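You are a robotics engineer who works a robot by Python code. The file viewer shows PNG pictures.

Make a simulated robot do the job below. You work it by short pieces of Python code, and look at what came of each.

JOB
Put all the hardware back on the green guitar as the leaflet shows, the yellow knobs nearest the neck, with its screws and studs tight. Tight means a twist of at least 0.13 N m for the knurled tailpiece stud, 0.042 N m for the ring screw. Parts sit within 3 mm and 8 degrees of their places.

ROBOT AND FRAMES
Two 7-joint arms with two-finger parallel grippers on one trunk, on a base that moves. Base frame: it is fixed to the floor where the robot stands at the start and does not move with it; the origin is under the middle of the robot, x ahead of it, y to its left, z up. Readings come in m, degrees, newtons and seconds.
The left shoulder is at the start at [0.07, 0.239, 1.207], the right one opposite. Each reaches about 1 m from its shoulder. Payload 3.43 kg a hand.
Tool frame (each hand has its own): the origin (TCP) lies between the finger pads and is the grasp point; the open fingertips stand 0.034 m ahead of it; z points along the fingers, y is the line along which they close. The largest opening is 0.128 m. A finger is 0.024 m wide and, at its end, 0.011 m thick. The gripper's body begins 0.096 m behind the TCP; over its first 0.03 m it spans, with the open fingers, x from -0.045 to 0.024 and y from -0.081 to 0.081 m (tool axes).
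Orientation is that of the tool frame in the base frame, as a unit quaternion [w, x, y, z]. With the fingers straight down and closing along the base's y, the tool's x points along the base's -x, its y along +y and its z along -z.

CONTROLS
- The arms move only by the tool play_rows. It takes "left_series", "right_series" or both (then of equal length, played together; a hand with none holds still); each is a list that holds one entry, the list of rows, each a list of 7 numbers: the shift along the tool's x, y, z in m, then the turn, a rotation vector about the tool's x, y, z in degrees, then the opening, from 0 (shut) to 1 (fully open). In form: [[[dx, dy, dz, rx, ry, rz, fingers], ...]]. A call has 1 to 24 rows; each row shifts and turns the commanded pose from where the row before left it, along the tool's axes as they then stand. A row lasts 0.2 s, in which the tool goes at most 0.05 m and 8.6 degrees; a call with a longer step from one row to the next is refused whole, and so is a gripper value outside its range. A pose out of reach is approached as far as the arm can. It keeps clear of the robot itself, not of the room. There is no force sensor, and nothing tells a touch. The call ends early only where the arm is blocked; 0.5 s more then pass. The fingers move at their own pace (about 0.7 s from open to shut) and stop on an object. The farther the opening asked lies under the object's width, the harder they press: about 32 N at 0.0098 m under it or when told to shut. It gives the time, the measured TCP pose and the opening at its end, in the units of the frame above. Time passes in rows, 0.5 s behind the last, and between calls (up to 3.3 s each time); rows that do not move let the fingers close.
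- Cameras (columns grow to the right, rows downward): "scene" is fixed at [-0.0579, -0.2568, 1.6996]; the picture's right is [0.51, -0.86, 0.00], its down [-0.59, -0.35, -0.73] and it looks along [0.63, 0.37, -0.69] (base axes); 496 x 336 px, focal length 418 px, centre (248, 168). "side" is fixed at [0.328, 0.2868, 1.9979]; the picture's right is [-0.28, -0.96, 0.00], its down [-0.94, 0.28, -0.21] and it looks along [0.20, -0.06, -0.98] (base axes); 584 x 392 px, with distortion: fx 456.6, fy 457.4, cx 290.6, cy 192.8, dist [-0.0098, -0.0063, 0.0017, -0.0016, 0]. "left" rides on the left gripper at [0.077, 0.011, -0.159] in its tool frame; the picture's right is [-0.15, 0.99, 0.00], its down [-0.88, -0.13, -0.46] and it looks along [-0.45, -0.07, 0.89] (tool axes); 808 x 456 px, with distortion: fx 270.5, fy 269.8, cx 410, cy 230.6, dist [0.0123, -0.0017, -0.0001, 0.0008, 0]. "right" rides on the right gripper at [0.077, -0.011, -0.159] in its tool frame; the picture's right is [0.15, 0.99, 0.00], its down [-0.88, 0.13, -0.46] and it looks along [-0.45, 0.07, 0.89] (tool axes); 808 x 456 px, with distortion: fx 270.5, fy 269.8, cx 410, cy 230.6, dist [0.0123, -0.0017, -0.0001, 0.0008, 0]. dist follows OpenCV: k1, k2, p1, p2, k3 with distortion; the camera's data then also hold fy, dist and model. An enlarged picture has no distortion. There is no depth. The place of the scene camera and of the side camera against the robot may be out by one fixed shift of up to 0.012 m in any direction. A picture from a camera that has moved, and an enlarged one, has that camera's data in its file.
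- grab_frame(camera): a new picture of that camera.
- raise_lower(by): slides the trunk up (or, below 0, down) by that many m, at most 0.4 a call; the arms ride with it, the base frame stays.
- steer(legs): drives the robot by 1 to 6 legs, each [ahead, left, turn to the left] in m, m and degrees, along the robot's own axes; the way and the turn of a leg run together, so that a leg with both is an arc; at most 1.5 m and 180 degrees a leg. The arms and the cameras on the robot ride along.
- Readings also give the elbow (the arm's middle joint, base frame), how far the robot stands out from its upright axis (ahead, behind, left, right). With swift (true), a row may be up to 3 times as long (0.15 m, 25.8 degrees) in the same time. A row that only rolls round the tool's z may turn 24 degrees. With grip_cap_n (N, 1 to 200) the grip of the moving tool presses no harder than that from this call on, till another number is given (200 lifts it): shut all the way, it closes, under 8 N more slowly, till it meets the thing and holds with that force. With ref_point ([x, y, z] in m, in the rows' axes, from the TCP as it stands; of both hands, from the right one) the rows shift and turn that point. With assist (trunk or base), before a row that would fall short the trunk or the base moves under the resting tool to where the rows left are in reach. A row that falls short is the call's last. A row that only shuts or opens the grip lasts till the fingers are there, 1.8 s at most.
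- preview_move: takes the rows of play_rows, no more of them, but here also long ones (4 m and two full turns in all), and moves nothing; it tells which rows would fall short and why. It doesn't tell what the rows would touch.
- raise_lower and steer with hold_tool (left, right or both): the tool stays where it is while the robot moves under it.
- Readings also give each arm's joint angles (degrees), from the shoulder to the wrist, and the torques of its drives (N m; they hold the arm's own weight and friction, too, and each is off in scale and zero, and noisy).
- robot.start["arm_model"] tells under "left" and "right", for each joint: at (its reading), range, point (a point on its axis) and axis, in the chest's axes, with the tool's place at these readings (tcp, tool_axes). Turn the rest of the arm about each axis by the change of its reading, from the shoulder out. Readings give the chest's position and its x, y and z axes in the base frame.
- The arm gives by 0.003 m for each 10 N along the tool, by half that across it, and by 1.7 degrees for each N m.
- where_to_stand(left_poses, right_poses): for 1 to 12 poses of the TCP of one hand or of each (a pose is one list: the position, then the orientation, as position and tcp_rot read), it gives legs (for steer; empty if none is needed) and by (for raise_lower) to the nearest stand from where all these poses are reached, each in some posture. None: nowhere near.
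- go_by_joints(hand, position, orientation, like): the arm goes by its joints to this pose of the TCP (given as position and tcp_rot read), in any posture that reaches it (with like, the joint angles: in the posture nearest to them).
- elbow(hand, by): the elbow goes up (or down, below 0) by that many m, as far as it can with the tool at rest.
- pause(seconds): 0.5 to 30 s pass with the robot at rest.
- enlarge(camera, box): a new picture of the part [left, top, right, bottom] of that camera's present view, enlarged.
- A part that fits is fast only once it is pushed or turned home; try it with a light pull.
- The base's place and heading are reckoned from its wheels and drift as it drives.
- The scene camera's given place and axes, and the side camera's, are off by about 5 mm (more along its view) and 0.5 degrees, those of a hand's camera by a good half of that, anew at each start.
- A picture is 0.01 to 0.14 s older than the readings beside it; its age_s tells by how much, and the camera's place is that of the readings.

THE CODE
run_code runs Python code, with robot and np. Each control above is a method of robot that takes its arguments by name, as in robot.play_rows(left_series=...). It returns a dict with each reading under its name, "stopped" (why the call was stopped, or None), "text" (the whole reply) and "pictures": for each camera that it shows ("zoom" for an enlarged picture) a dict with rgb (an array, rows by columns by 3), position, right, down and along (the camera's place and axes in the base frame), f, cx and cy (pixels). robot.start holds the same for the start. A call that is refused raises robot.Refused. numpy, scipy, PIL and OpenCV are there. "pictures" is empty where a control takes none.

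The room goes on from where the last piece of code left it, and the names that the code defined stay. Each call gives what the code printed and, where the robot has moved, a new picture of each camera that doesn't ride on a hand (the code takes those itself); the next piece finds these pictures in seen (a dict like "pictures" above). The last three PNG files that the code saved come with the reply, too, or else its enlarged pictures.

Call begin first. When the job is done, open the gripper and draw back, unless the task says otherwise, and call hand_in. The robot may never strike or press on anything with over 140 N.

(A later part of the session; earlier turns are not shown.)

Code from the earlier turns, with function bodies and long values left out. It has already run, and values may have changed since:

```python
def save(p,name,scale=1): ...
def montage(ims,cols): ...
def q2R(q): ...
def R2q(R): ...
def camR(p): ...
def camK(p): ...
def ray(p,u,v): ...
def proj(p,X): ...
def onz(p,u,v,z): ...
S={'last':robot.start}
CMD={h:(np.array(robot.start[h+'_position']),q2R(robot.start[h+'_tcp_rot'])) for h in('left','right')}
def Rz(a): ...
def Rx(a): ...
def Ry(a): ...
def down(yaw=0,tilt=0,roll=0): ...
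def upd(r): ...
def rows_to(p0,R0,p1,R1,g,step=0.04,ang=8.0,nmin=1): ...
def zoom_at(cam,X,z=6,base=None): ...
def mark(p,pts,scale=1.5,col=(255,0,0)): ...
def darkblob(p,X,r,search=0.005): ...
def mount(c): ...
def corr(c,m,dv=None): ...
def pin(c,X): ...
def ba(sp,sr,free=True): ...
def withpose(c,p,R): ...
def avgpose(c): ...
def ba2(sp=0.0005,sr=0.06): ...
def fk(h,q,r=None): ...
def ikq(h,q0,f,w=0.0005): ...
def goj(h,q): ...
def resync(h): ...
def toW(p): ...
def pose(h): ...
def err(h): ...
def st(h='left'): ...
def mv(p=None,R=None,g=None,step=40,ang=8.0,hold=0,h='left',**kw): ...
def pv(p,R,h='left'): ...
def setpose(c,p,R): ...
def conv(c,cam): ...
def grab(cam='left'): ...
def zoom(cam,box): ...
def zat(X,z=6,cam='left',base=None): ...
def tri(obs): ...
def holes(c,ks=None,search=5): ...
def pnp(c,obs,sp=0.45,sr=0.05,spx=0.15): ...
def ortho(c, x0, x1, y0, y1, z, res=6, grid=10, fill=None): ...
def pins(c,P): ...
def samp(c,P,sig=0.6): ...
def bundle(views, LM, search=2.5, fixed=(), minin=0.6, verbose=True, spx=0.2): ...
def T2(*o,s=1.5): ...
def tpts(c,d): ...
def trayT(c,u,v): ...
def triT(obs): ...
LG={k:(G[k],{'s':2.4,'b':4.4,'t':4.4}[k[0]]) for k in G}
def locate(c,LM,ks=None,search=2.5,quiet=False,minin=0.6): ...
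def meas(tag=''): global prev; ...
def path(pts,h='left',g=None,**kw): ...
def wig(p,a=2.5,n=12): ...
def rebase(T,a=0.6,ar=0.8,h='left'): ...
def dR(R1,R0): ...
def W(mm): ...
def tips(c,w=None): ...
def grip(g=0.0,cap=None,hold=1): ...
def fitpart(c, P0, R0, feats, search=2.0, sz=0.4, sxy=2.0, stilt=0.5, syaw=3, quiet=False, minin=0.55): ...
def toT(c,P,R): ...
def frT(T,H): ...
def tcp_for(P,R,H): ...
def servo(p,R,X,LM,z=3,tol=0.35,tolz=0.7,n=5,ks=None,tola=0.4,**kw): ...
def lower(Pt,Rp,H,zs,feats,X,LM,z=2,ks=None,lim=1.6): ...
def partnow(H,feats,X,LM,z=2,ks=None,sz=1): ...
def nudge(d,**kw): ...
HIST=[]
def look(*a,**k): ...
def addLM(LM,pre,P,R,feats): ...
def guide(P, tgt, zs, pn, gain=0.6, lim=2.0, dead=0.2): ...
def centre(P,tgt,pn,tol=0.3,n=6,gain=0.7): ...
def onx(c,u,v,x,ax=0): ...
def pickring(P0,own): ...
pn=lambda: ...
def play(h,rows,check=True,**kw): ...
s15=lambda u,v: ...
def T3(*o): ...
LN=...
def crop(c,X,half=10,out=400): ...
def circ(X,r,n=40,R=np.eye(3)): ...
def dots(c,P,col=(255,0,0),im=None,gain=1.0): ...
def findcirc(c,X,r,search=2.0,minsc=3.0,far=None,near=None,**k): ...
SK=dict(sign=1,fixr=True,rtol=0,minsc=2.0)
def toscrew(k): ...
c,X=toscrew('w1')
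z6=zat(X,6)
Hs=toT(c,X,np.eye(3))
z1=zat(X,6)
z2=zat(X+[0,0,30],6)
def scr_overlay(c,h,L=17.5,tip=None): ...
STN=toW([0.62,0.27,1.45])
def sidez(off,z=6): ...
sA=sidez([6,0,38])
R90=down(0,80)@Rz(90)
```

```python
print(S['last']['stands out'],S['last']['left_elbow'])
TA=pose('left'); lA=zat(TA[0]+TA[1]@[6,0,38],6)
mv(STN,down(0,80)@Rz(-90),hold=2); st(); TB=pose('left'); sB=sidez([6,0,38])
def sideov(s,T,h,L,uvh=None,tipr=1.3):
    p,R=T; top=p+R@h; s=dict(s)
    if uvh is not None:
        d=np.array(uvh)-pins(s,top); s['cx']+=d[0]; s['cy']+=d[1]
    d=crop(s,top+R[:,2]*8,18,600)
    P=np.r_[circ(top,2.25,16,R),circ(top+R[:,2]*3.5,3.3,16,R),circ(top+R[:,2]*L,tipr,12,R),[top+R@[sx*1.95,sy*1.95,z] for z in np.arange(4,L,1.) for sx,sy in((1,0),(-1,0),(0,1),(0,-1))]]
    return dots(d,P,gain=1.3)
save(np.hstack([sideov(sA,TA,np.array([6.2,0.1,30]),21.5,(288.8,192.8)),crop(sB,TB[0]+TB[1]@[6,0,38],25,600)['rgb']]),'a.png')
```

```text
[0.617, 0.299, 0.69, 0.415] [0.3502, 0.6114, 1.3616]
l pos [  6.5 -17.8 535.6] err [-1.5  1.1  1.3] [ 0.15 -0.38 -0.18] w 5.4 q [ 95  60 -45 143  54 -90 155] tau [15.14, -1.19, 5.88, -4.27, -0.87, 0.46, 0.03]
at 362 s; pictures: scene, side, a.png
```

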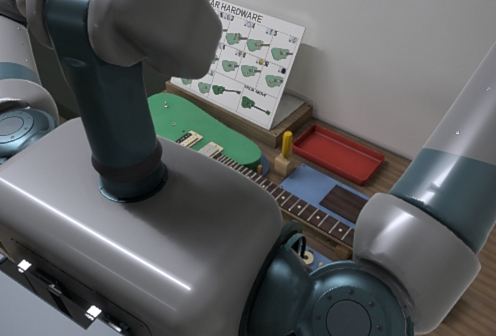

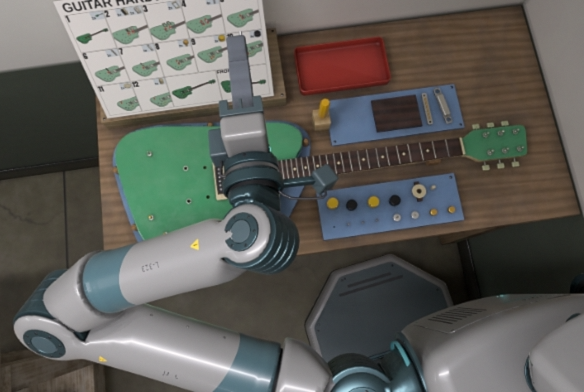

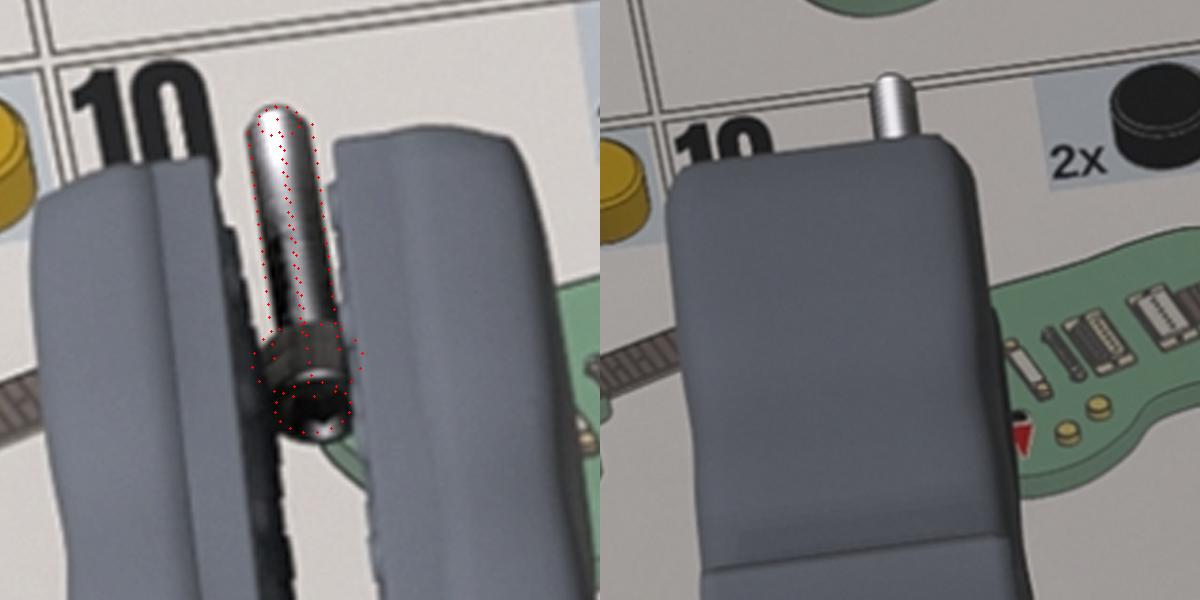

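```python
mv(STN,down(0,80)); mv([-20,0,330],down(0,40)); mv([60,0,120],down(0),hold=1); st()
SL=21.6
def measure_screw(h0):
    p,R=pose('left'); z=zat(p+R@(h0+[0,0,10]),6); p,R=z['T']
    d=findcirc(z,p+R@h0,2.25,1.2,sign=1,fixr=True,rtol=0,minsc=1.5); h=h0.copy()
    if d: h=R.T@(d['C']-p); h[2]=h0[2]
    t0=h+[0,0,SL-0.9]; d2=findcirc(z,p+R@t0,1.95,1.2,near=80,fixr=True,rtol=0,minsc=2)
    t=R.T@(d2['C']-p) if d2 else t0; t=t+[0,0,0.9]
    print('head',h.round(2),d and round(d['inl'],2),'tip',t.round(2),d2 and round(d2['inl'],2))
    dd=crop(z,p+R@(h+t)/2,9,450)
    return h,t,dots(dd,np.r_[circ(p+R@h,2.25,24,R),circ(p+R@(t-[0,0,.9]),1.95,20,R)],gain=1.7)
hS,tS,im=measure_screw(np.array([6.2,0.1,30.]))
GK=[k for k in LG if k[0]!='d']
def over(X,t,R,dz): return np.array([X[0],X[1],X[2]+dz])-R@t
X=LG['r2'][0]; Rt=down(0)
mv(over(X,tS,Rt,30),Rt)
c=servo(over(X,tS,Rt,10),Rt,[10,35,6],LG,2.0,tol=0.6,n=2,ks=GK,step=15); print(c['nm'])
c=servo(over(X,tS,Rt,2),Rt,[10,35,6],LG,2.0,tol=0.3,n=5,ks=GK,step=6); print(c['nm'])
z6=zat(X+[0,0,8],6); setpose(z6,*c['T'])
save(np.hstack([im,dots(crop(z6,X+[0,0,8],12,450),circ(X,2.4),gain=1.3)]),'a.png')
```

```text
l pos [ 58.7  -1.5 122.2] err [-1.3 -1.5  2.2] [-0.11 -0.12  0.03] w 5.4 q [ 84  49 -83 106  87 -93  48] tau [23.19, 2.01, 10.06, 0.11, 0.19, -0.06, -0.08]
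head [ 6.62  0.17 30.  ] 0.42 tip [ 6.1   0.59 51.6 ] 0.85
servo 16 [1.54 1.8  1.05] [-0.12  0.1  -0.04]
servo 16 [-0.79 -0.81  0.67] [-0.08  0.01 -0.03]
['b1', 'b2', 't2', 'pm0', 'pm2', 'pm5', 'z0', 'z1', 'z2', 'z3', 'z4', 'z5', 'r1', 'r2', 'r3', 'r4']
servo 15 [-1.09 -2.12  0.3 ] [-0.01  0.01 -0.03]
servo 16 [0.34 0.22 0.13] [-0.06  0.09 -0.04]
servo 16 [0.42 0.65 0.02] [-0.04  0.05 -0.05]
servo 16 [ 0.51  0.07 -0.11] [-0.09  0.02 -0.  ]
servo 16 [ 0.45 -0.16 -0.22] [-0.09  0.02 -0.03]
['b1', 'b2', 't2', 'pm0', 'pm2', 'pm5', 'z0', 'z1', 'z2', 'z3', 'z4', 'z5', 'r1', 'r2', 'r3', 'r4']
at 374 s; pictures: scene, side, a.png
```

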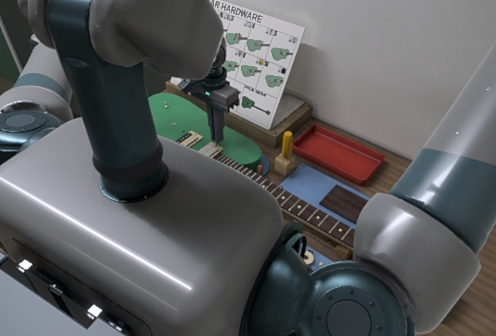

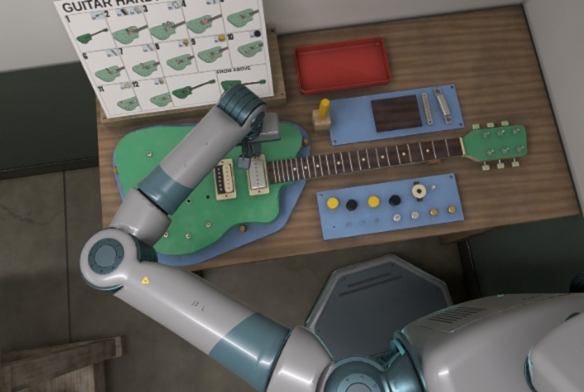

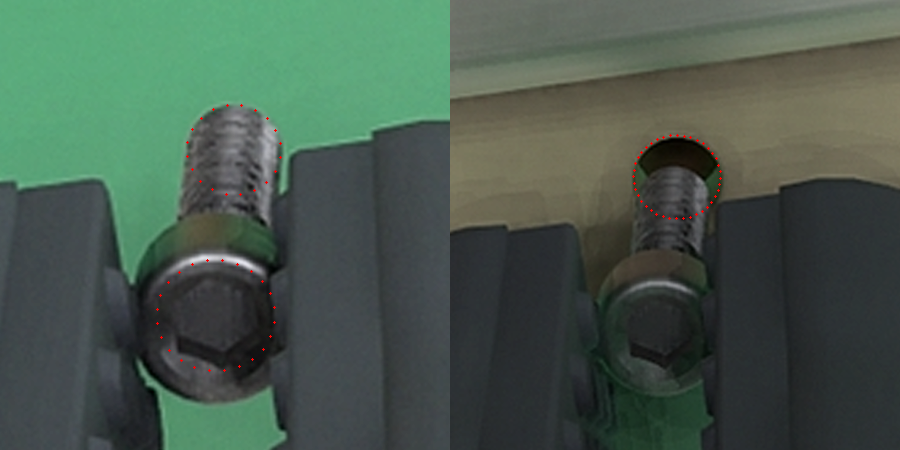

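```python
SHOT=[]
def tipnow(t,Xf,LM,ks,z=2.0,shot=None):
    c=look(Xf,LM,z,ks,quiet=True); P=c['T'][0]+c['T'][1]@t
    print('n',len(c['nm']),'tip',P.round(2),'cmd-true',(CMD['left'][0]-c['T'][0]).round(1),'tau',S['last']['left_joint torques'])
    if shot is not None:
        z6=zat(c['T'][0]+c['T'][1]@shot[0],6); setpose(z6,*c['T']); SHOT.append(np.clip(crop(z6,c['T'][0]+c['T'][1]@shot[0],shot[1],300)['rgb']*1.5,0,255).astype(np.uint8))
    return c,P
GK2=[k for k in GK if k[0]!='r']
pn=lambda:tipnow(tS,[10,35,6],LG,GK2,shot=(np.array([6,0,40.]),10))
c,P=pn()
c,P=guide(P,[42.4,0],[5,2,-1,-3,-5],pn,lim=1.5)
save(montage(SHOT,3),'a.png')
```

```text
n 12 tip [42.76 -0.28  7.89] cmd-true [-0.4  0.1  0.1] tau [22.07, 3.08, 9.84, 0.95, 0.12, 0.04, -0.05]
n 12 tip [42.07 -0.54  5.5 ] cmd-true [-0.   0.6 -0.4] tau [21.78, 2.81, 9.7, 0.73, 0.03, 0.12, -0.08]
n 12 tip [41.79 -0.48  1.88] cmd-true [0.5 0.9 0.3] tau [21.87, 3.74, 9.7, 1.2, 0.03, 0.13, 0.01]
n 12 tip [42.42  0.08 -1.01] cmd-true [0.2 0.6 0.2] tau [21.81, 3.83, 9.81, 1.25, 0.02, 0.12, -0.01]
n 11 tip [42.   -0.12 -3.13] cmd-true [0.7 0.8 0.3] tau [21.46, 3.73, 9.37, 1.31, 0.42, -0.2, -0.05]
n 11 tip [40.91  0.13 -5.11] cmd-true [2.  0.6 0.3] tau [21.03, 3.1, 8.95, 1.15, 0.31, -0.15, -0.01]
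at 378 s; pictures: scene, side, a.png
```

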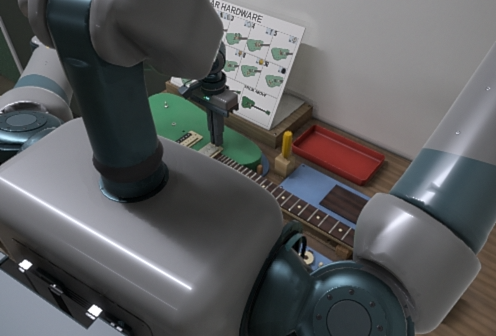

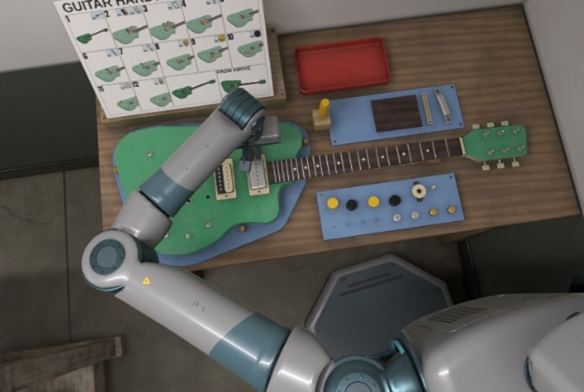

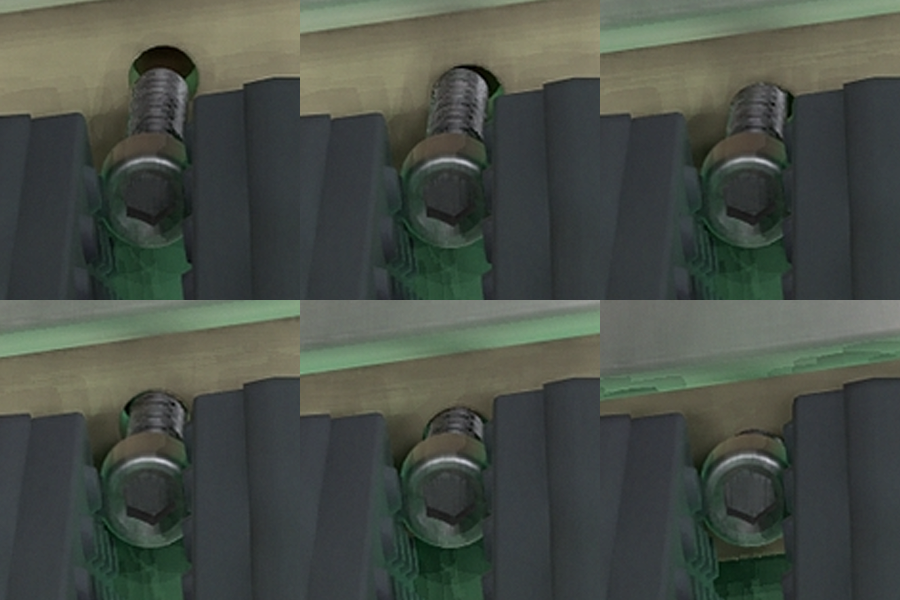

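```python
SHOT.clear()
c,P=centre(P,[42.5,0],pn,tol=0.45,n=4,gain=0.7)
c,P=guide(P,[42.5,0],[-6.5,-8,-9.5],pn,lim=1.0,gain=0.4)
save(montage(SHOT,4),'a.png')
```

```text
n 12 tip [42.91  0.42 -5.14] cmd-true [0.9 0.2 0.3] tau [23.38, 2.78, 10.53, 0.61, -0.08, 0.12, -0.06]
n 12 tip [43.65  0.09 -5.93] cmd-true [ 0.1  0.4 -0.3] tau [22.18, 2.64, 9.8, 0.64, -0.21, 0.38, -0.06]
n 12 tip [43.35  0.05 -8.42] cmd-true [-0.   0.4  0.7] tau [22.08, 3.32, 9.73, 1.55, 0.22, 0.04, -0.02]
n 11 tip [43.19  0.43 -9.22] cmd-true [-0.2  0.1  0. ] tau [21.05, 3.09, 9.4, 1.9, 0.54, 0.05, 0.0]
at 381 s; pictures: scene, side, a.png
```

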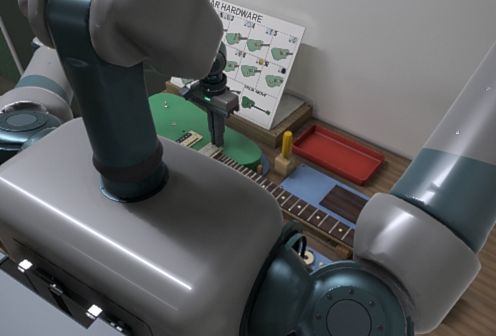

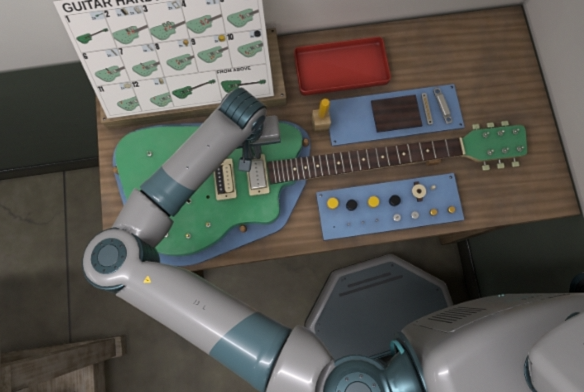

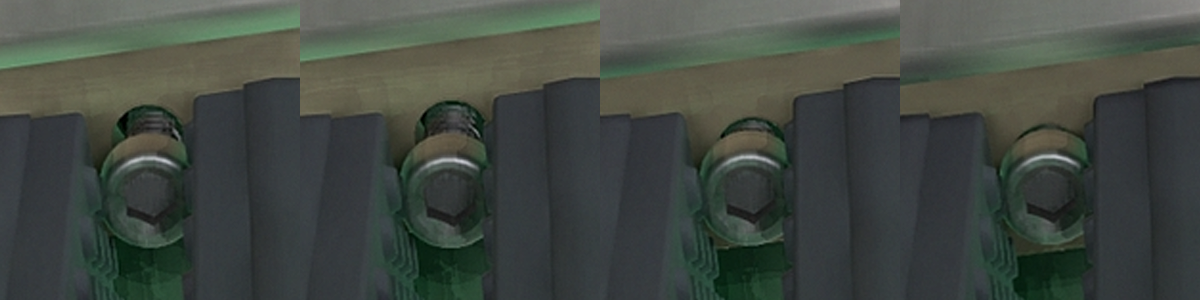

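```python
SHOT.clear()
for i in range(2): nudge([-0.3,0,-1.0]); c,P=pn()
save(montage(SHOT,4),'a.png')
```

```text
n 11 tip [43.18  0.43 -9.17] cmd-true [-0.4  0.1 -1. ] tau [21.19, 2.58, 8.88, 1.78, 0.78, 0.06, -0.01]
n 11 tip [43.18  0.46 -9.35] cmd-true [-0.6  0.2 -1.9] tau [18.33, 2.61, 7.46, 2.51, 1.13, 0.09, 0.02]
at 382 s; pictures: scene, side, a.png
```

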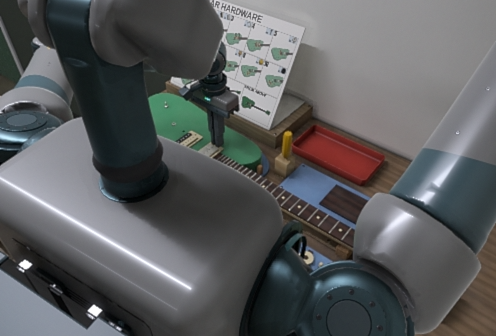

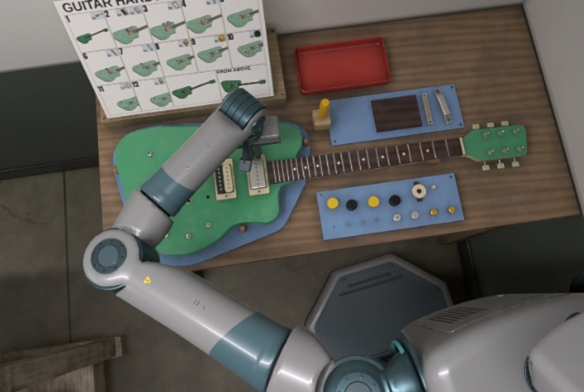

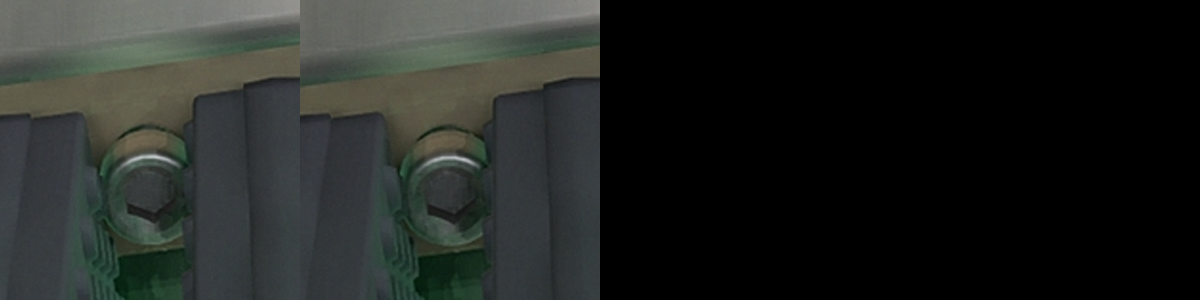

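```python
nudge([0.5,0,1.5]); grip(W(16)); nudge([0.5,0,15],step=5); rebase(c['T'],0,0)
mv([60,0,70],down(0),g=W(50),hold=1)
c=look([10,35,6],LG,2.0,GK2); z6=zat(X+[0,0,6],6); setpose(z6,*c['T'])
d=findcirc(z6,[42.5,0,12.4],2.25,1.2,**SK); print(d)
save(np.hstack([dots(crop(z6,X+[0,0,4],8,450),np.r_[circ([42.5,0,12.4],2.25,24),circ([42.5,0,8.9],3.3,24)],gain=1.3)]),'a.png'); save(c,'b.png',0.8)
```

```text
w 15.5
loc ['b1', 'b2', 't2', 'pm0', 'pm2', 'pm5', 'z0', 'z1', 'z2', 'z3', 'z4', 'z5'] d [-0.38 -0.32 -0.14 -0.06  0.11  0.  ] res 0.33
{'uv': array([407.8288, 236.6334]), 'C': array([42.9273, -0.0256, 12.4   ]), 'r': 2.25, 'inl': np.float64(0.875), 'sc': np.float32(5.969751)}
at 385 s; pictures: scene, side, a.png, b.png
```

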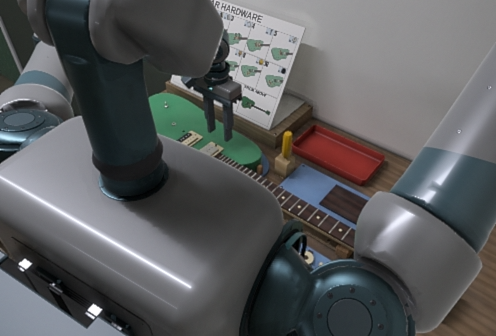

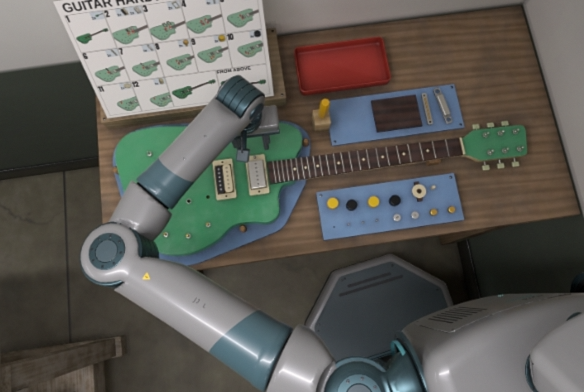

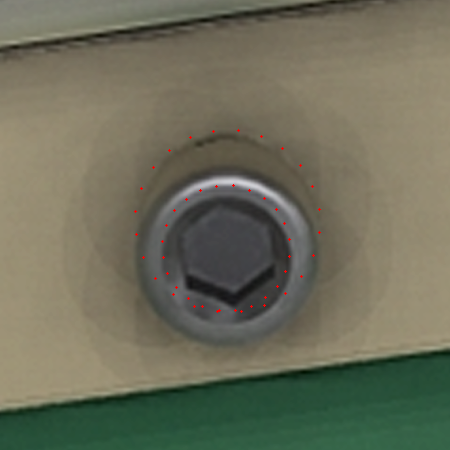

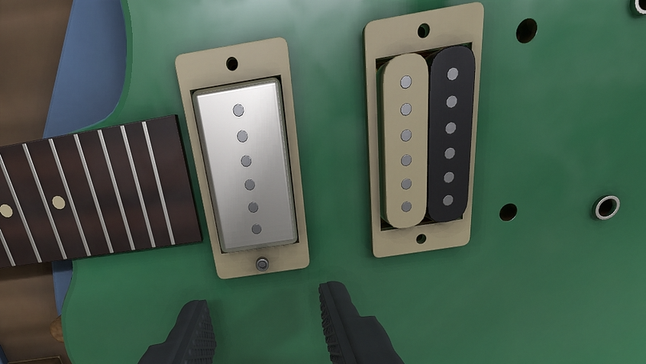

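```python
LG.pop('r2'); SCR={'s2':np.array([42.9,0,12.4])}
def fetch_screw(k):
    X=LN[k][0]
    mv([-60,-60,100],down(0),g=W(22))
    c,X=toscrew(k); h=toT(c,X,np.eye(3))[0]; print('h',h)
    r=grip(0,15); assert 0.0045<r['left_gripper_width']<0.007; LN.pop(k)
    nudge([0,0,12],step=3); nudge([0,0,70],step=20)
    mv([-60,20,100],down(0),hold=1)
    h[1]=0.15
    return measure_screw(h)
def place_screw(rk,tS,body):
    GK=[k for k in LG if k[0]!='d']; X=LG[rk][0]; Rt=down(0)
    Xf=np.array([X[0]*0.3,45 if X[1]<40 else 90,6])
    mv(over(X,tS,Rt,30),Rt)
    c=servo(over(X,tS,Rt,10),Rt,Xf,LG,1.9,tol=0.8,n=2,ks=GK,step=15)
    c=servo(over(X,tS,Rt,2),Rt,Xf,LG,1.9,tol=0.4,n=5,ks=GK,step=6); print(c['nm'])
    GK2=[k for k in GK if k[0]!='r']; SHOT.clear()
    pn=lambda:tipnow(tS,Xf,LG,GK2,1.9,shot=(np.array([6,0,40.]),10))
    c,P=pn()
    c,P=guide(P,X,[5,2],pn,lim=1.8,gain=0.5)
    if P[2]<3.8: c,P=guide(P,body,[-1,-3.8],pn,lim=1.8,gain=0.5)
    return c,P,pn
hS,tS,im=fetch_screw('w2'); save(im,'a.png',0.7)
c,P,pn=place_screw('r1',tS,[-42.5,0]); save(montage(SHOT,5),'b.png')
```

```text
servo 6 [-0.87 -0.11 -1.43] [-0.03  0.11  0.05]
servo 7 [0.87 0.04 0.27] [-0.08  0.11  0.06]
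servo 7 [-0.67  0.21  0.16] [0.01 0.11 0.06]
['w2', 'w3', 'w4', 'p1', 'n1', 'y2', 'n2']
servo 6 [-0.02 -0.41 -0.56] [-0.01  0.09  0.04]
servo 5 [-0.19 -0.31 -0.33] [0.04 0.07 0.05]
['w2', 'w3', 'w4', 'y2', 'n2']
l pos [-140.3 -203.4    6.3] err [ 0.8 -0.8  0.1] [-0.01  0.11  0.03] w 22.6 q [ 70  32 -94 139  68 -93  98] tau [19.53, 2.3, 7.44, 2.85, 0.11, 0.02, -0.04]
h [ 5.7728  0.3004 29.6804]
w 5.6
head [ 6.27  0.13 29.68] 0.6 tip [ 5.53 -0.31 51.28] 0.6
servo 12 [-1.29  1.43 -0.69] [-0.01  0.    0.01]
servo 13 [ 0.1   0.3  -0.15] [ 0.04 -0.05 -0.04]
servo 12 [ 0.22 -0.22  0.2 ] [-0.02  0.04  0.01]
['b1', 'b2', 't1', 't2', 'z0', 'z1', 'z2', 'z3', 'z4', 'r1', 'r3', 'r4']
n 9 tip [-42.76  -0.34   8.57] cmd-true [-0.   0.3 -0.3] tau [18.36, 4.22, 9.11, 1.09, 0.03, 0.11, -0.08]
n 9 tip [-42.64  -1.05   6.53] cmd-true [-0.1  1.1 -1.8] tau [18.15, 3.49, 9.0, 0.74, 0.07, 0.12, -0.06]
n 9 tip [-42.05  -0.82   2.82] cmd-true [-0.7  1.4 -1.1] tau [18.28, 4.24, 9.04, 0.77, 0.03, 0.1, -0.09]
n 9 tip [-42.24  -0.46  -0.89] cmd-true [-0.7  1.5 -1.2] tau [18.25, 3.29, 9.02, 1.38, 0.06, 0.11, 0.0]
n 10 tip [-41.95  -0.09  -4.3 ] cmd-true [-1.1  1.3 -0.6] tau [18.36, 3.69, 8.98, 1.02, 0.05, 0.09, -0.07]
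at 406 s; pictures: scene, side, a.png, b.png
```

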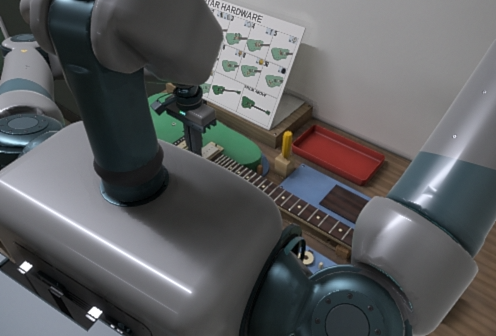

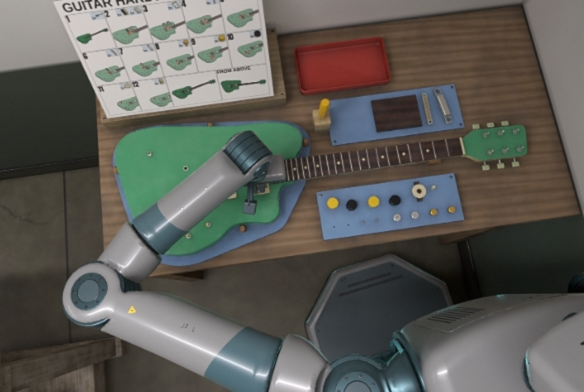

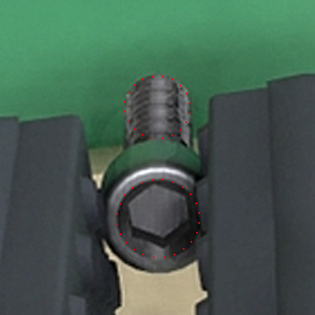

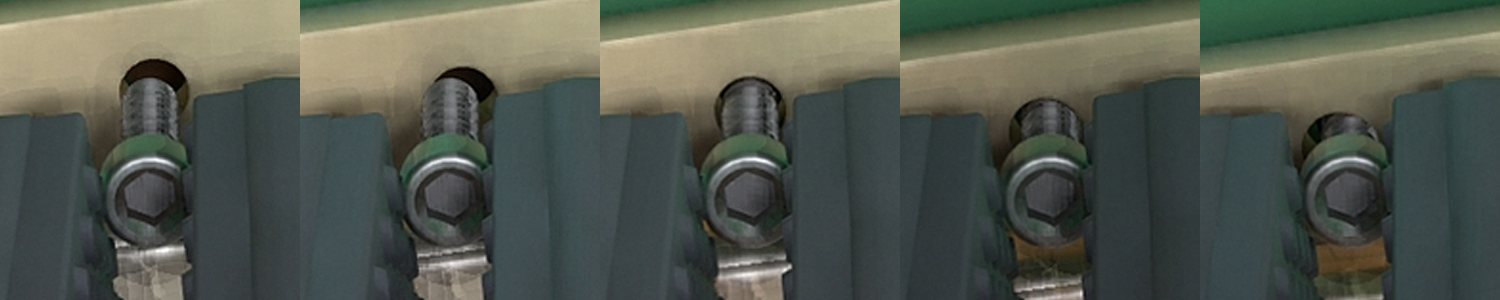

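```python
def release_screw(rk,body):
    grip(W(16)); nudge([0,0,15],step=5); LG.pop(rk,None)
    mv([body[0]+20,body[1],70],down(0),g=W(50),hold=1)
    c=look([body[0]*0.3,45 if body[1]<40 else 90,6],LG,1.9,[k for k in LG if k[0] not in 'dr']); X=np.array([*body,12.4]); z6=zat(X,6); setpose(z6,*c['T'])
    d=findcirc(z6,X,2.25,1.5,**SK); print(d and (d['C'],d['inl']))
    return dots(crop(z6,X-[0,0,2],8,350),np.r_[circ(X,2.25,24),circ(X-[0,0,3.5],3.3,24)],gain=1.3)
im1=release_screw('r1',[-42.5,0])
hS,tS,im=fetch_screw('w3'); save(montage([im1,im],2),'a.png',0.8)
c,P,pn=place_screw('r4',tS,[42.5,80]); save(montage(SHOT,5),'b.png')
```

```text
w 15.7
loc ['b1', 'b2', 't1', 't2', 'pm0', 'pm2', 'pm5', 'z0', 'z1', 'z2', 'z3', 'z4'] d [ 0.29  0.38 -1.53 -0.04  0.05 -0.01] res 0.24
(array([-42.2066,  -0.0597,  12.4   ]), np.float64(0.7708333333333334))
servo 5 [ 2.03 -0.8  -0.67] [-0.07 -0.02  0.11]
servo 5 [ 0.04 -0.28  0.54] [-0.14 -0.07  0.12]
['w3', 'w4', 'p1', 'y1', 'n2']
servo 4 [-0.85 -1.21  1.38] [-0.11 -0.06  0.13]
servo 5 [ 0.38 -0.07 -0.06] [-0.11 -0.13  0.15]
['w3', 'w4', 'p1', 'y1', 'n2']
l pos [-140.3 -238.1    6.4] err [ 0.8 -0.5  0.2] [-0.11 -0.12  0.03] w 22.4 q [ 69  27 -93 137  68 -95 102] tau [19.34, 1.71, 7.28, 2.69, 0.03, 0.12, -0.08]
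h [ 6.4493  0.1415 29.9249]
w 5.6
head [ 6.62  0.09 29.92] 0.65 tip [ 6.16  0.19 51.53] 0.85
servo 14 [-0.01  0.38  0.96] [-0.14 -0.18  0.09]
servo 15 [ 0.75  0.55 -0.2 ] [-0.15 -0.1   0.11]
servo 15 [0.75 0.33 0.04] [-0.14 -0.12  0.11]
servo 15 [0.83 0.01 0.05] [-0.13 -0.13  0.11]
servo 14 [ 0.13 -0.16 -0.17] [-0.14 -0.19  0.1 ]
['b1', 'b2', 't1', 't2', 'pm0', 'pm2', 'pm5', 'z0', 'z1', 'z2', 'z3', 'z4', 'r3', 'r4']
n 12 tip [42.92 79.38  7.73] cmd-true [-0.1  0.2  0.2] tau [20.79, 4.71, 9.9, 1.2, 0.09, 0.08, 0.01]
n 13 tip [42.81 79.62  4.09] cmd-true [-0.2  0.1  1.1] tau [21.03, 4.91, 9.77, 1.12, 0.08, 0.07, 0.01]
n 12 tip [41.12 80.28  2.86] cmd-true [ 1.4 -0.6 -0.6] tau [20.66, 4.79, 9.65, 0.64, 0.08, 0.08, -0.08]
n 12 tip [42.14 79.77 -1.99] cmd-true [ 1.1 -0.2  0.3] tau [20.55, 3.76, 9.51, 1.44, 0.24, -0.01, 0.0]
n 13 tip [42.68 79.48 -4.43] cmd-true [ 0.6  0.2 -0. ] tau [20.86, 3.98, 9.8, 0.76, 0.02, 0.12, 0.0]
at 431 s; pictures: scene, side, a.png, b.png
```

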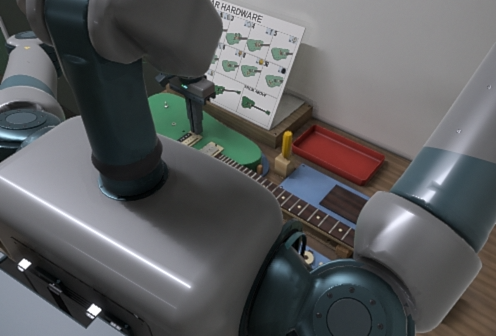

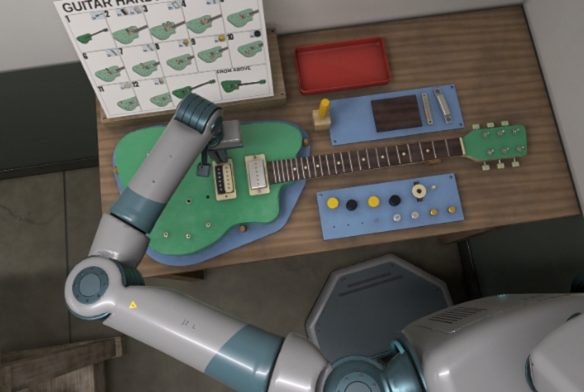

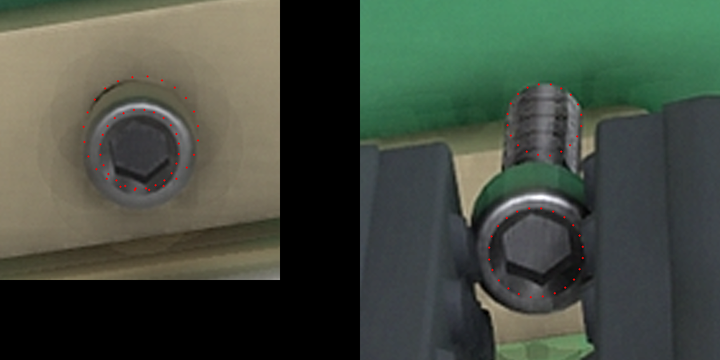

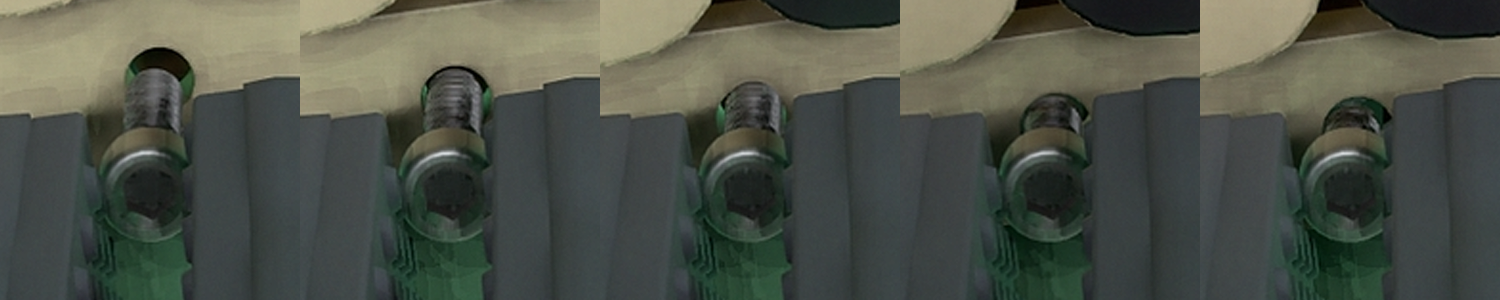

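```python
im1=release_screw('r4',[42.5,80])
c=HIST[-1]; d=findcirc(c,LG['r3'][0],2.4,2.0); print('r3',d['C'],d['inl']); LG['r3']=(d['C'],2.4)
hS,tS,im=fetch_screw('w4'); save(montage([im1,im],2),'a.png',0.8)
c,P,pn=place_screw('r3',tS,[-42.5,80]); save(montage(SHOT,5),'b.png')
```

```text
w 15.5
loc ['b1', 'b2', 't1', 't2', 'pm0', 'pm2', 'pm5', 'z0', 'z1', 'z2', 'z3', 'z4', 'z5'] d [ 0.14 -0.48 -0.37 -0.02  0.03  0.02] res 0.2
(array([42.8371, 80.0771, 12.4   ]), np.float64(0.9583333333333334))
r3 [-43.1887  79.462    6.303 ] 1.0
servo 8 [-2.01  0.85  0.69] [-0.22  0.01  0.06]
servo 8 [-0.02 -0.61 -0.21] [-0.24  0.06  0.05]
servo 8 [-0.26 -0.5  -0.87] [-0.25  0.03  0.03]
['w4', 'p1', 'p2', 'y1', 'n1', 'y2', 'wa', 'wao']
servo 8 [ 0.83 -0.83 -1.1 ] [-0.22  0.08  0.04]
servo 8 [-0.22  0.07 -0.1 ] [-0.25 -0.05  0.05]
['w4', 'p1', 'p2', 'y1', 'n1', 'y2', 'wa', 'wao']
l pos [-140.9 -272.9    6.3] err [ 0.2 -0.1  0.1] [-0.24  0.1   0.03] w 22.4 q [ 69  21 -93 135  68 -96 105] tau [20.51, 0.74, 7.91, 2.95, 0.21, -0.02, 0.0]
h [ 5.8086  0.0641 29.8939]
w 5.5
head [ 5.22  0.05 29.89] 0.56 tip [ 5.01  0.15 51.49] 0.85
servo 8 [-0.38 -1.91 -0.83] [-0.18 -0.09  0.05]
servo 8 [ 0.09 -0.08 -1.12] [-0.16 -0.07  0.06]
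servo 8 [0.58 1.08 0.97] [-0.14 -0.11  0.04]
servo 8 [-0.09 -0.7  -0.16] [-0.09 -0.06  0.08]
servo 9 [-0.04 -0.48 -0.45] [-0.11 -0.03  0.04]
servo 8 [0.08 0.3  0.16] [-0.17 -0.05  0.04]
['b1', 'b2', 't1', 't2', 'pm0', 'pm2', 'pm5', 'r3']
n 8 tip [-43.09  79.62   8.47] cmd-true [-0.  -0.3 -0.2] tau [16.81, 5.85, 9.37, 0.66, 0.02, 0.12, -0.09]
n 8 tip [-43.51  80.45   4.84] cmd-true [ 0.4 -1.1 -0. ] tau [16.7, 5.9, 9.24, 0.65, 0.02, 0.1, -0.06]
n 7 tip [-42.89  80.35   2.21] cmd-true [-0.1 -1.6 -0.4] tau [17.0, 5.11, 9.29, 0.83, 0.01, -0.04, 0.0]
n 7 tip [-43.22  81.42  -0.32] cmd-true [ 0.5 -2.8 -1.1] tau [16.46, 4.93, 9.21, 0.54, -0.05, 0.11, -0.05]
n 7 tip [-42.6   81.18  -0.43] cmd-true [ 0.2 -3.2 -3.7] tau [13.96, 4.24, 7.26, 1.13, 0.16, 0.36, 0.0]
held up
at 455 s; pictures: scene, side, a.png, b.png
```

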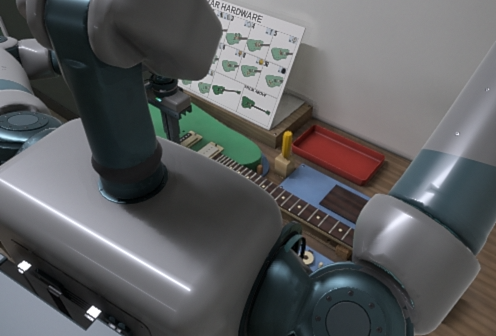

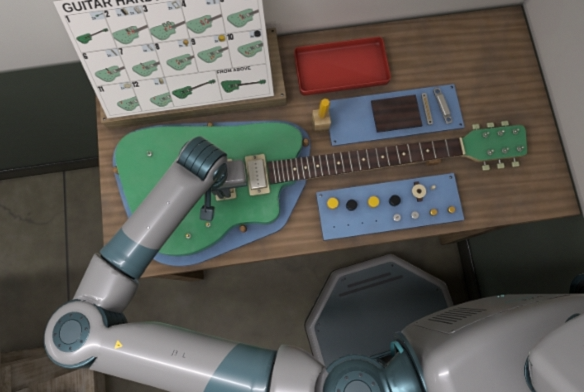

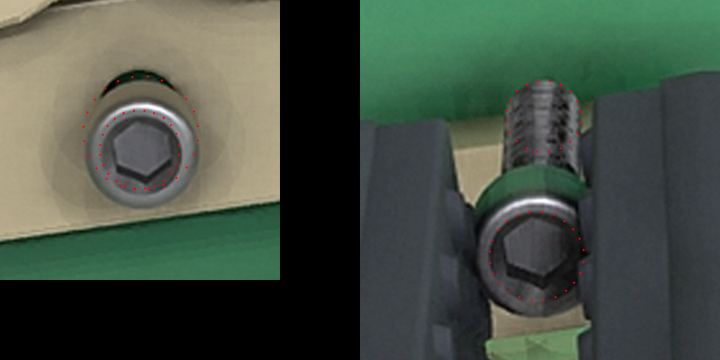

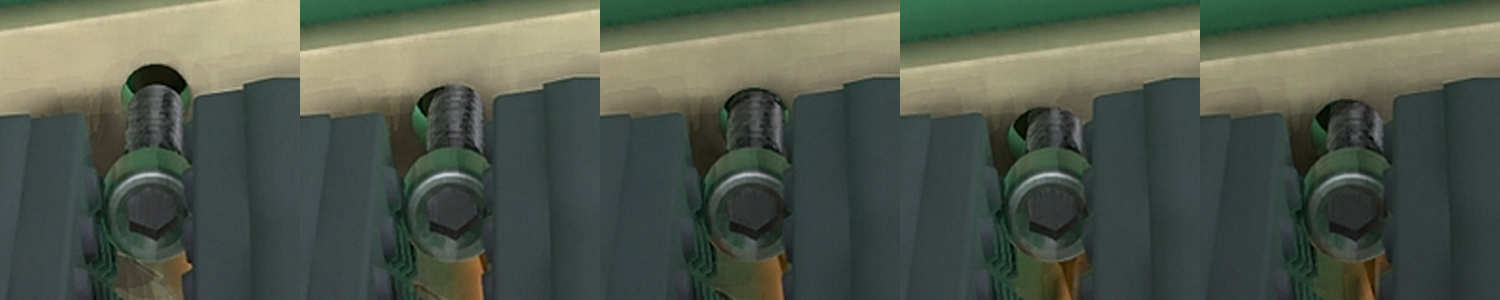

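```python
SHOT.clear()
nudge([0,0.5,4.0],step=2); c,P=pn()
c,P=centre(P,[-42.5,80],pn,tol=0.4,n=5,gain=0.6)
c,P=guide(P,[-42.5,80],[-1.5,-3.8],pn,lim=1.5,gain=0.3)
save(montage(SHOT,5),'b.png')
```

```text
n 7 tip [-41.84  80.81  -0.16] cmd-true [-0.6 -2.4 -0. ] tau [17.67, 5.87, 9.64, 1.22, 0.19, 0.04, -0.08]
n 8 tip [-42.54  79.38   0.  ] cmd-true [-0.3 -1.4 -0.2] tau [16.61, 5.67, 9.35, 1.26, 0.05, -0.01, -0.01]
n 8 tip [-42.75  79.36  -0.12] cmd-true [-0.1 -1.1 -0.1] tau [17.01, 5.73, 9.34, 0.96, 0.11, 0.03, -0.06]
n 7 tip [-42.75  79.74   0.6 ] cmd-true [ 0.1 -1.  -0.8] tau [17.61, 5.93, 9.44, 0.75, 0.15, -0.05, -0.06]
n 7 tip [-42.56  80.18  -0.53] cmd-true [-0.  -1.4 -1.7] tau [15.68, 5.44, 8.53, 0.77, -0.02, 0.14, -0.06]
n 8 tip [-42.4   79.74  -0.63] cmd-true [-0.1 -0.8 -4. ] tau [13.69, 4.33, 6.91, 0.88, 0.22, 0.34, 0.0]
held up
at 458 s; pictures: scene, side, b.png
```

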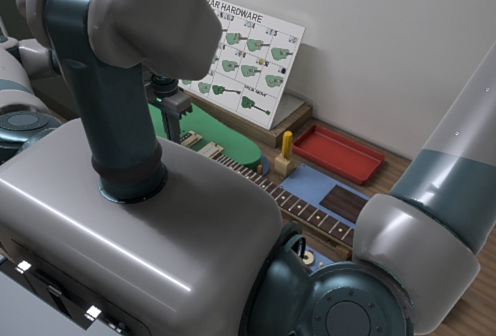

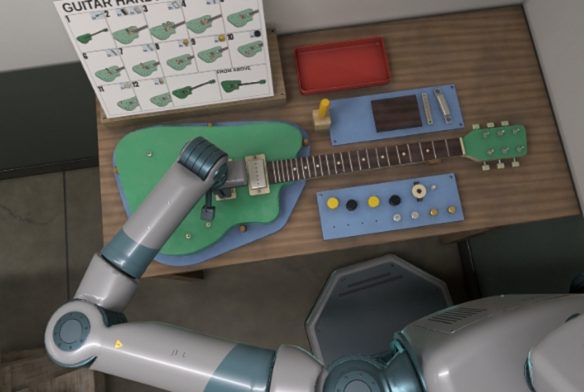

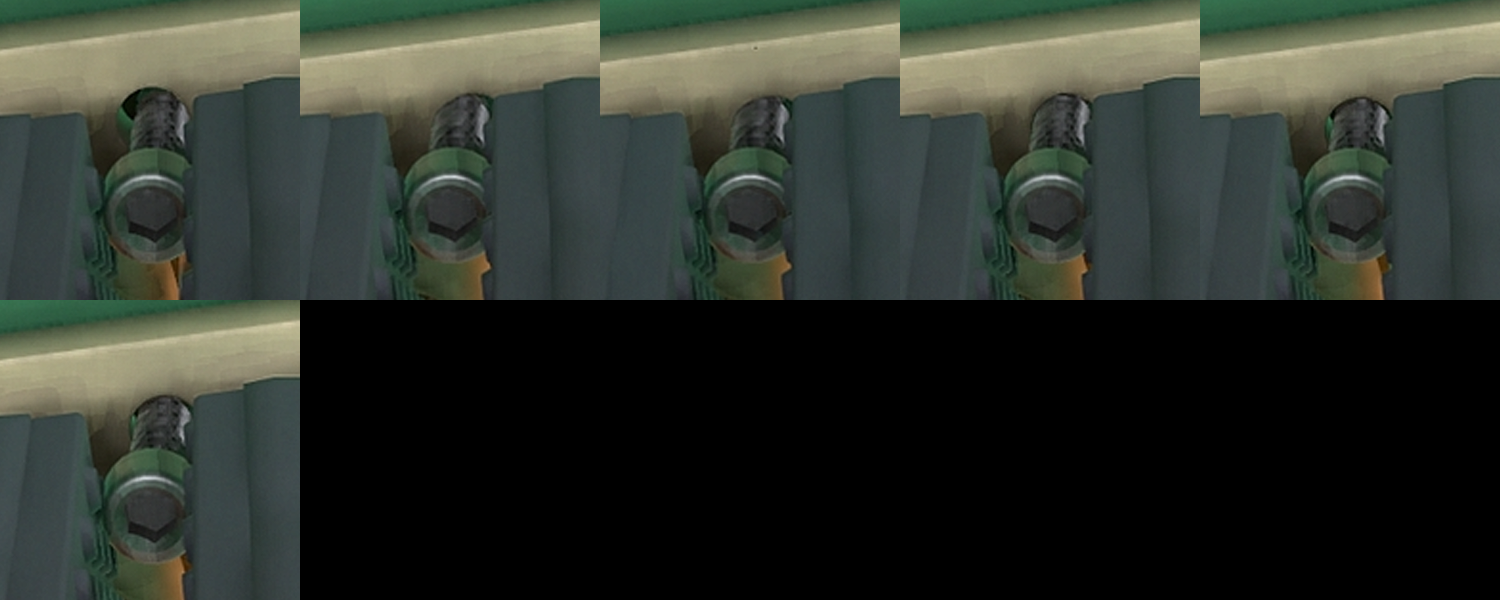

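```python
SHOT.clear(); tS=tS+[0,1.1,0]
nudge([0,0,4.2],step=2); c,P=pn()
c,P=centre(P,[-42.5,80],pn,tol=0.35,n=5,gain=0.6)
c,P=guide(P,[-42.5,80],[-1.5,-3.5],pn,lim=1.2,gain=0.3)
save(montage(SHOT,5),'b.png')
```

```text
n 7 tip [-43.    80.85  -0.45] cmd-true [ 0.4 -2.1  0.1] tau [17.48, 6.33, 9.61, 1.25, 0.1, -0.18, 0.0]
n 7 tip [-43.12  80.17   0.54] cmd-true [ 0.9 -1.9 -0.9] tau [17.53, 5.06, 9.47, 1.1, 0.18, -0.06, -0.04]
n 7 tip [-42.11  79.74   1.18] cmd-true [ 0.1 -1.5 -1.6] tau [17.69, 5.08, 9.64, 0.74, 0.18, -0.07, -0.01]
n 7 tip [-41.76  79.62   1.29] cmd-true [-0.4 -1.3 -1.7] tau [17.16, 5.38, 9.28, 1.1, 0.08, 0.04, -0.03]
n 7 tip [-42.39  79.42   1.02] cmd-true [-0.2 -0.8 -1.4] tau [16.7, 6.03, 9.33, 1.23, 0.11, 0.06, -0.05]
n 7 tip [-42.47  79.46   0.95] cmd-true [-0.2 -0.5 -1.3] tau [17.07, 5.79, 9.36, 0.98, 0.1, 0.02, -0.03]
n 7 tip [-42.41  79.94  -0.22] cmd-true [-0.2 -0.9 -2.6] tau [16.7, 5.66, 9.2, 0.94, 0.01, 0.1, -0.04]
held up
at 462 s; pictures: scene, side, b.png
```

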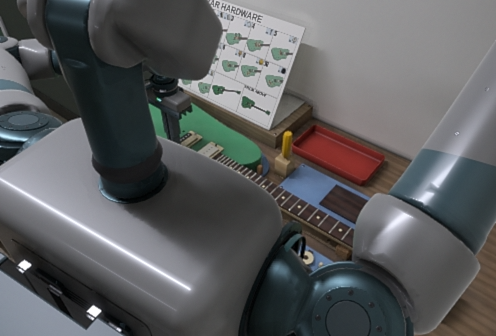

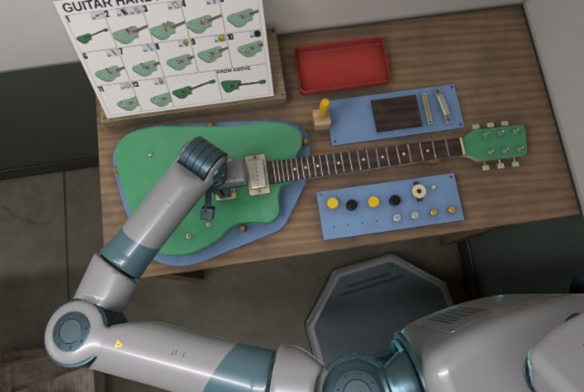

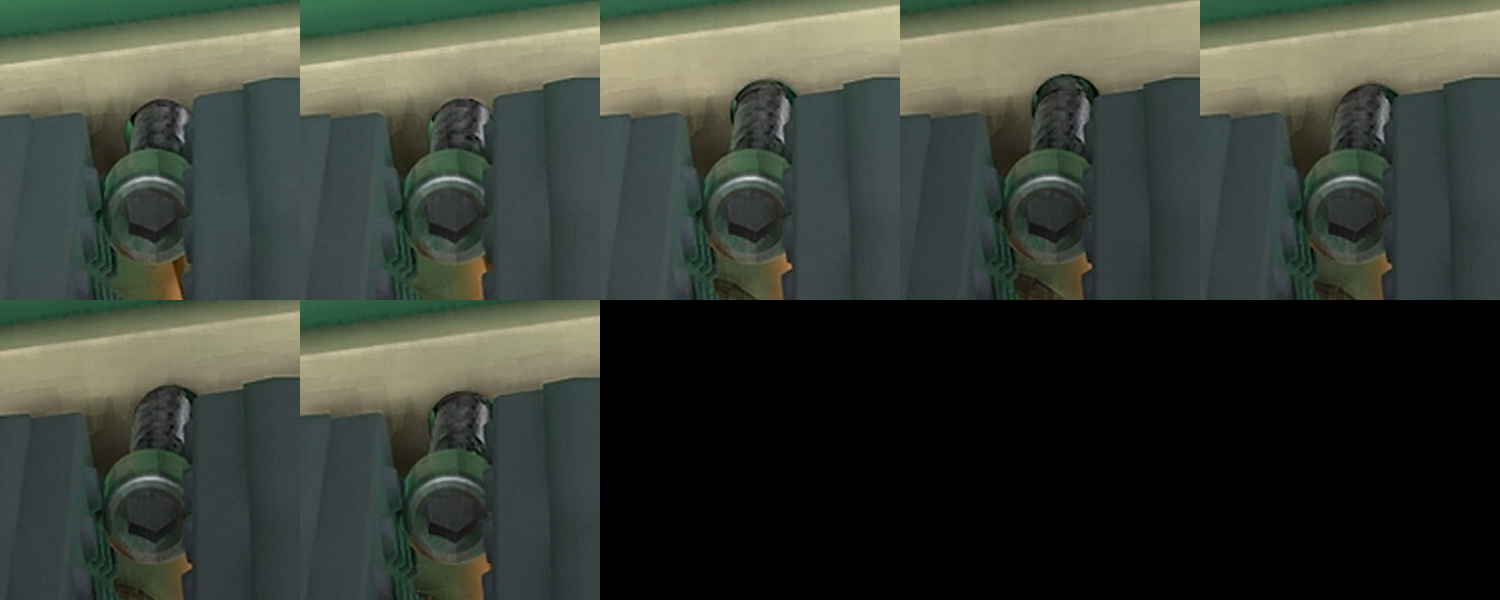

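```python
SHOT.clear()
for i in range(3):
    nudge([0,0,-1.2]); c,P=pn()
    if S['last']['left_joint torques'][2]<8.0: break
save(montage(SHOT,5),'b.png')
```

```text
n 7 tip [-42.66  79.79  -0.66] cmd-true [ 0.1 -0.7 -3.4] tau [15.57, 5.6, 8.46, 0.49, 0.12, -0.06, -0.06]
n 7 tip [-42.6   80.09  -0.74] cmd-true [-0.  -1.  -4.5] tau [13.7, 4.89, 6.9, 0.3, -0.01, 0.1, -0.07]
at 464 s; pictures: scene, side, b.png
```

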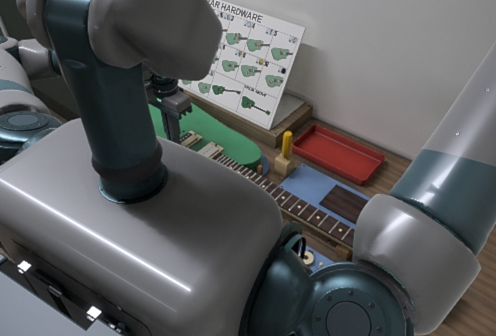

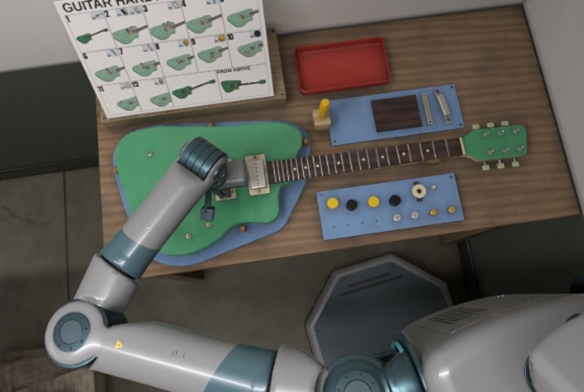

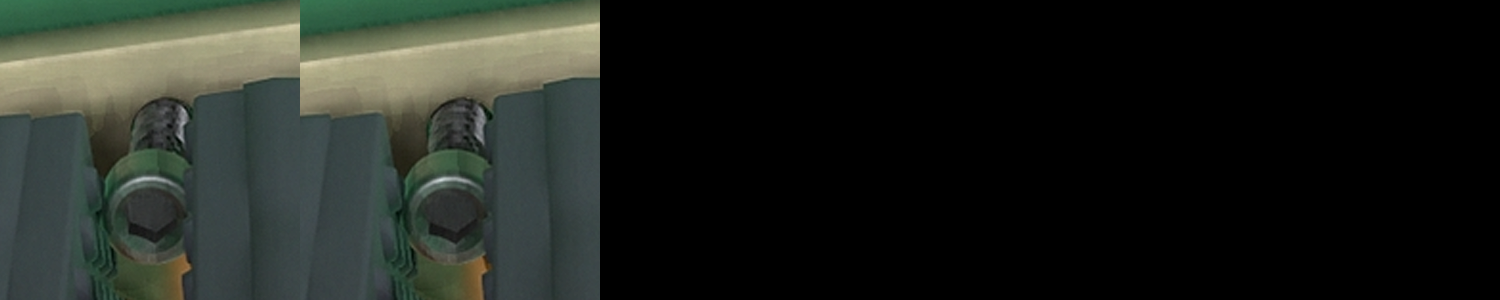

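```python
nudge([0,0,4],step=2); nudge([0,0,10],step=3); nudge([0,0,20],step=10)
mv([35,88,90],down(0),hold=1)
c=look([-10,90,6],LG,1.9,['b1','b2','t1','t2']); z6=zat([-42.5,80,6],6); setpose(z6,*c['T']); print(z6['position'])
d=findcirc(z6,LG['r3'][0],2.4,2.0); print('r3',d['C'],d['inl']); 
im1=dots(crop(z6,[-42.5,80,3],6,450),np.r_[circ(d['C'],2.4,24),circ([-42.5,80,0],2.4,24)],gain=2.2)
mv([-70,100,90],down(0),hold=1)
h0=hS.copy(); hS,tS,im=measure_screw(h0); save(np.hstack([im1,im]),'a.png')
```

```text
loc ['b1', 'b2', 't1', 't2'] d [-0.32 -0.92 -1.07 -0.03  0.   -0.02] res 0.1
[-38.8907 104.0024 246.0637]
r3 [-43.1979  81.0754   6.303 ] 0.9583333333333334
head [ 4.92 -0.01 29.89] 0.75 tip [ 5.89  0.49 51.49] 0.81
at 469 s; pictures: scene, side, a.png
```

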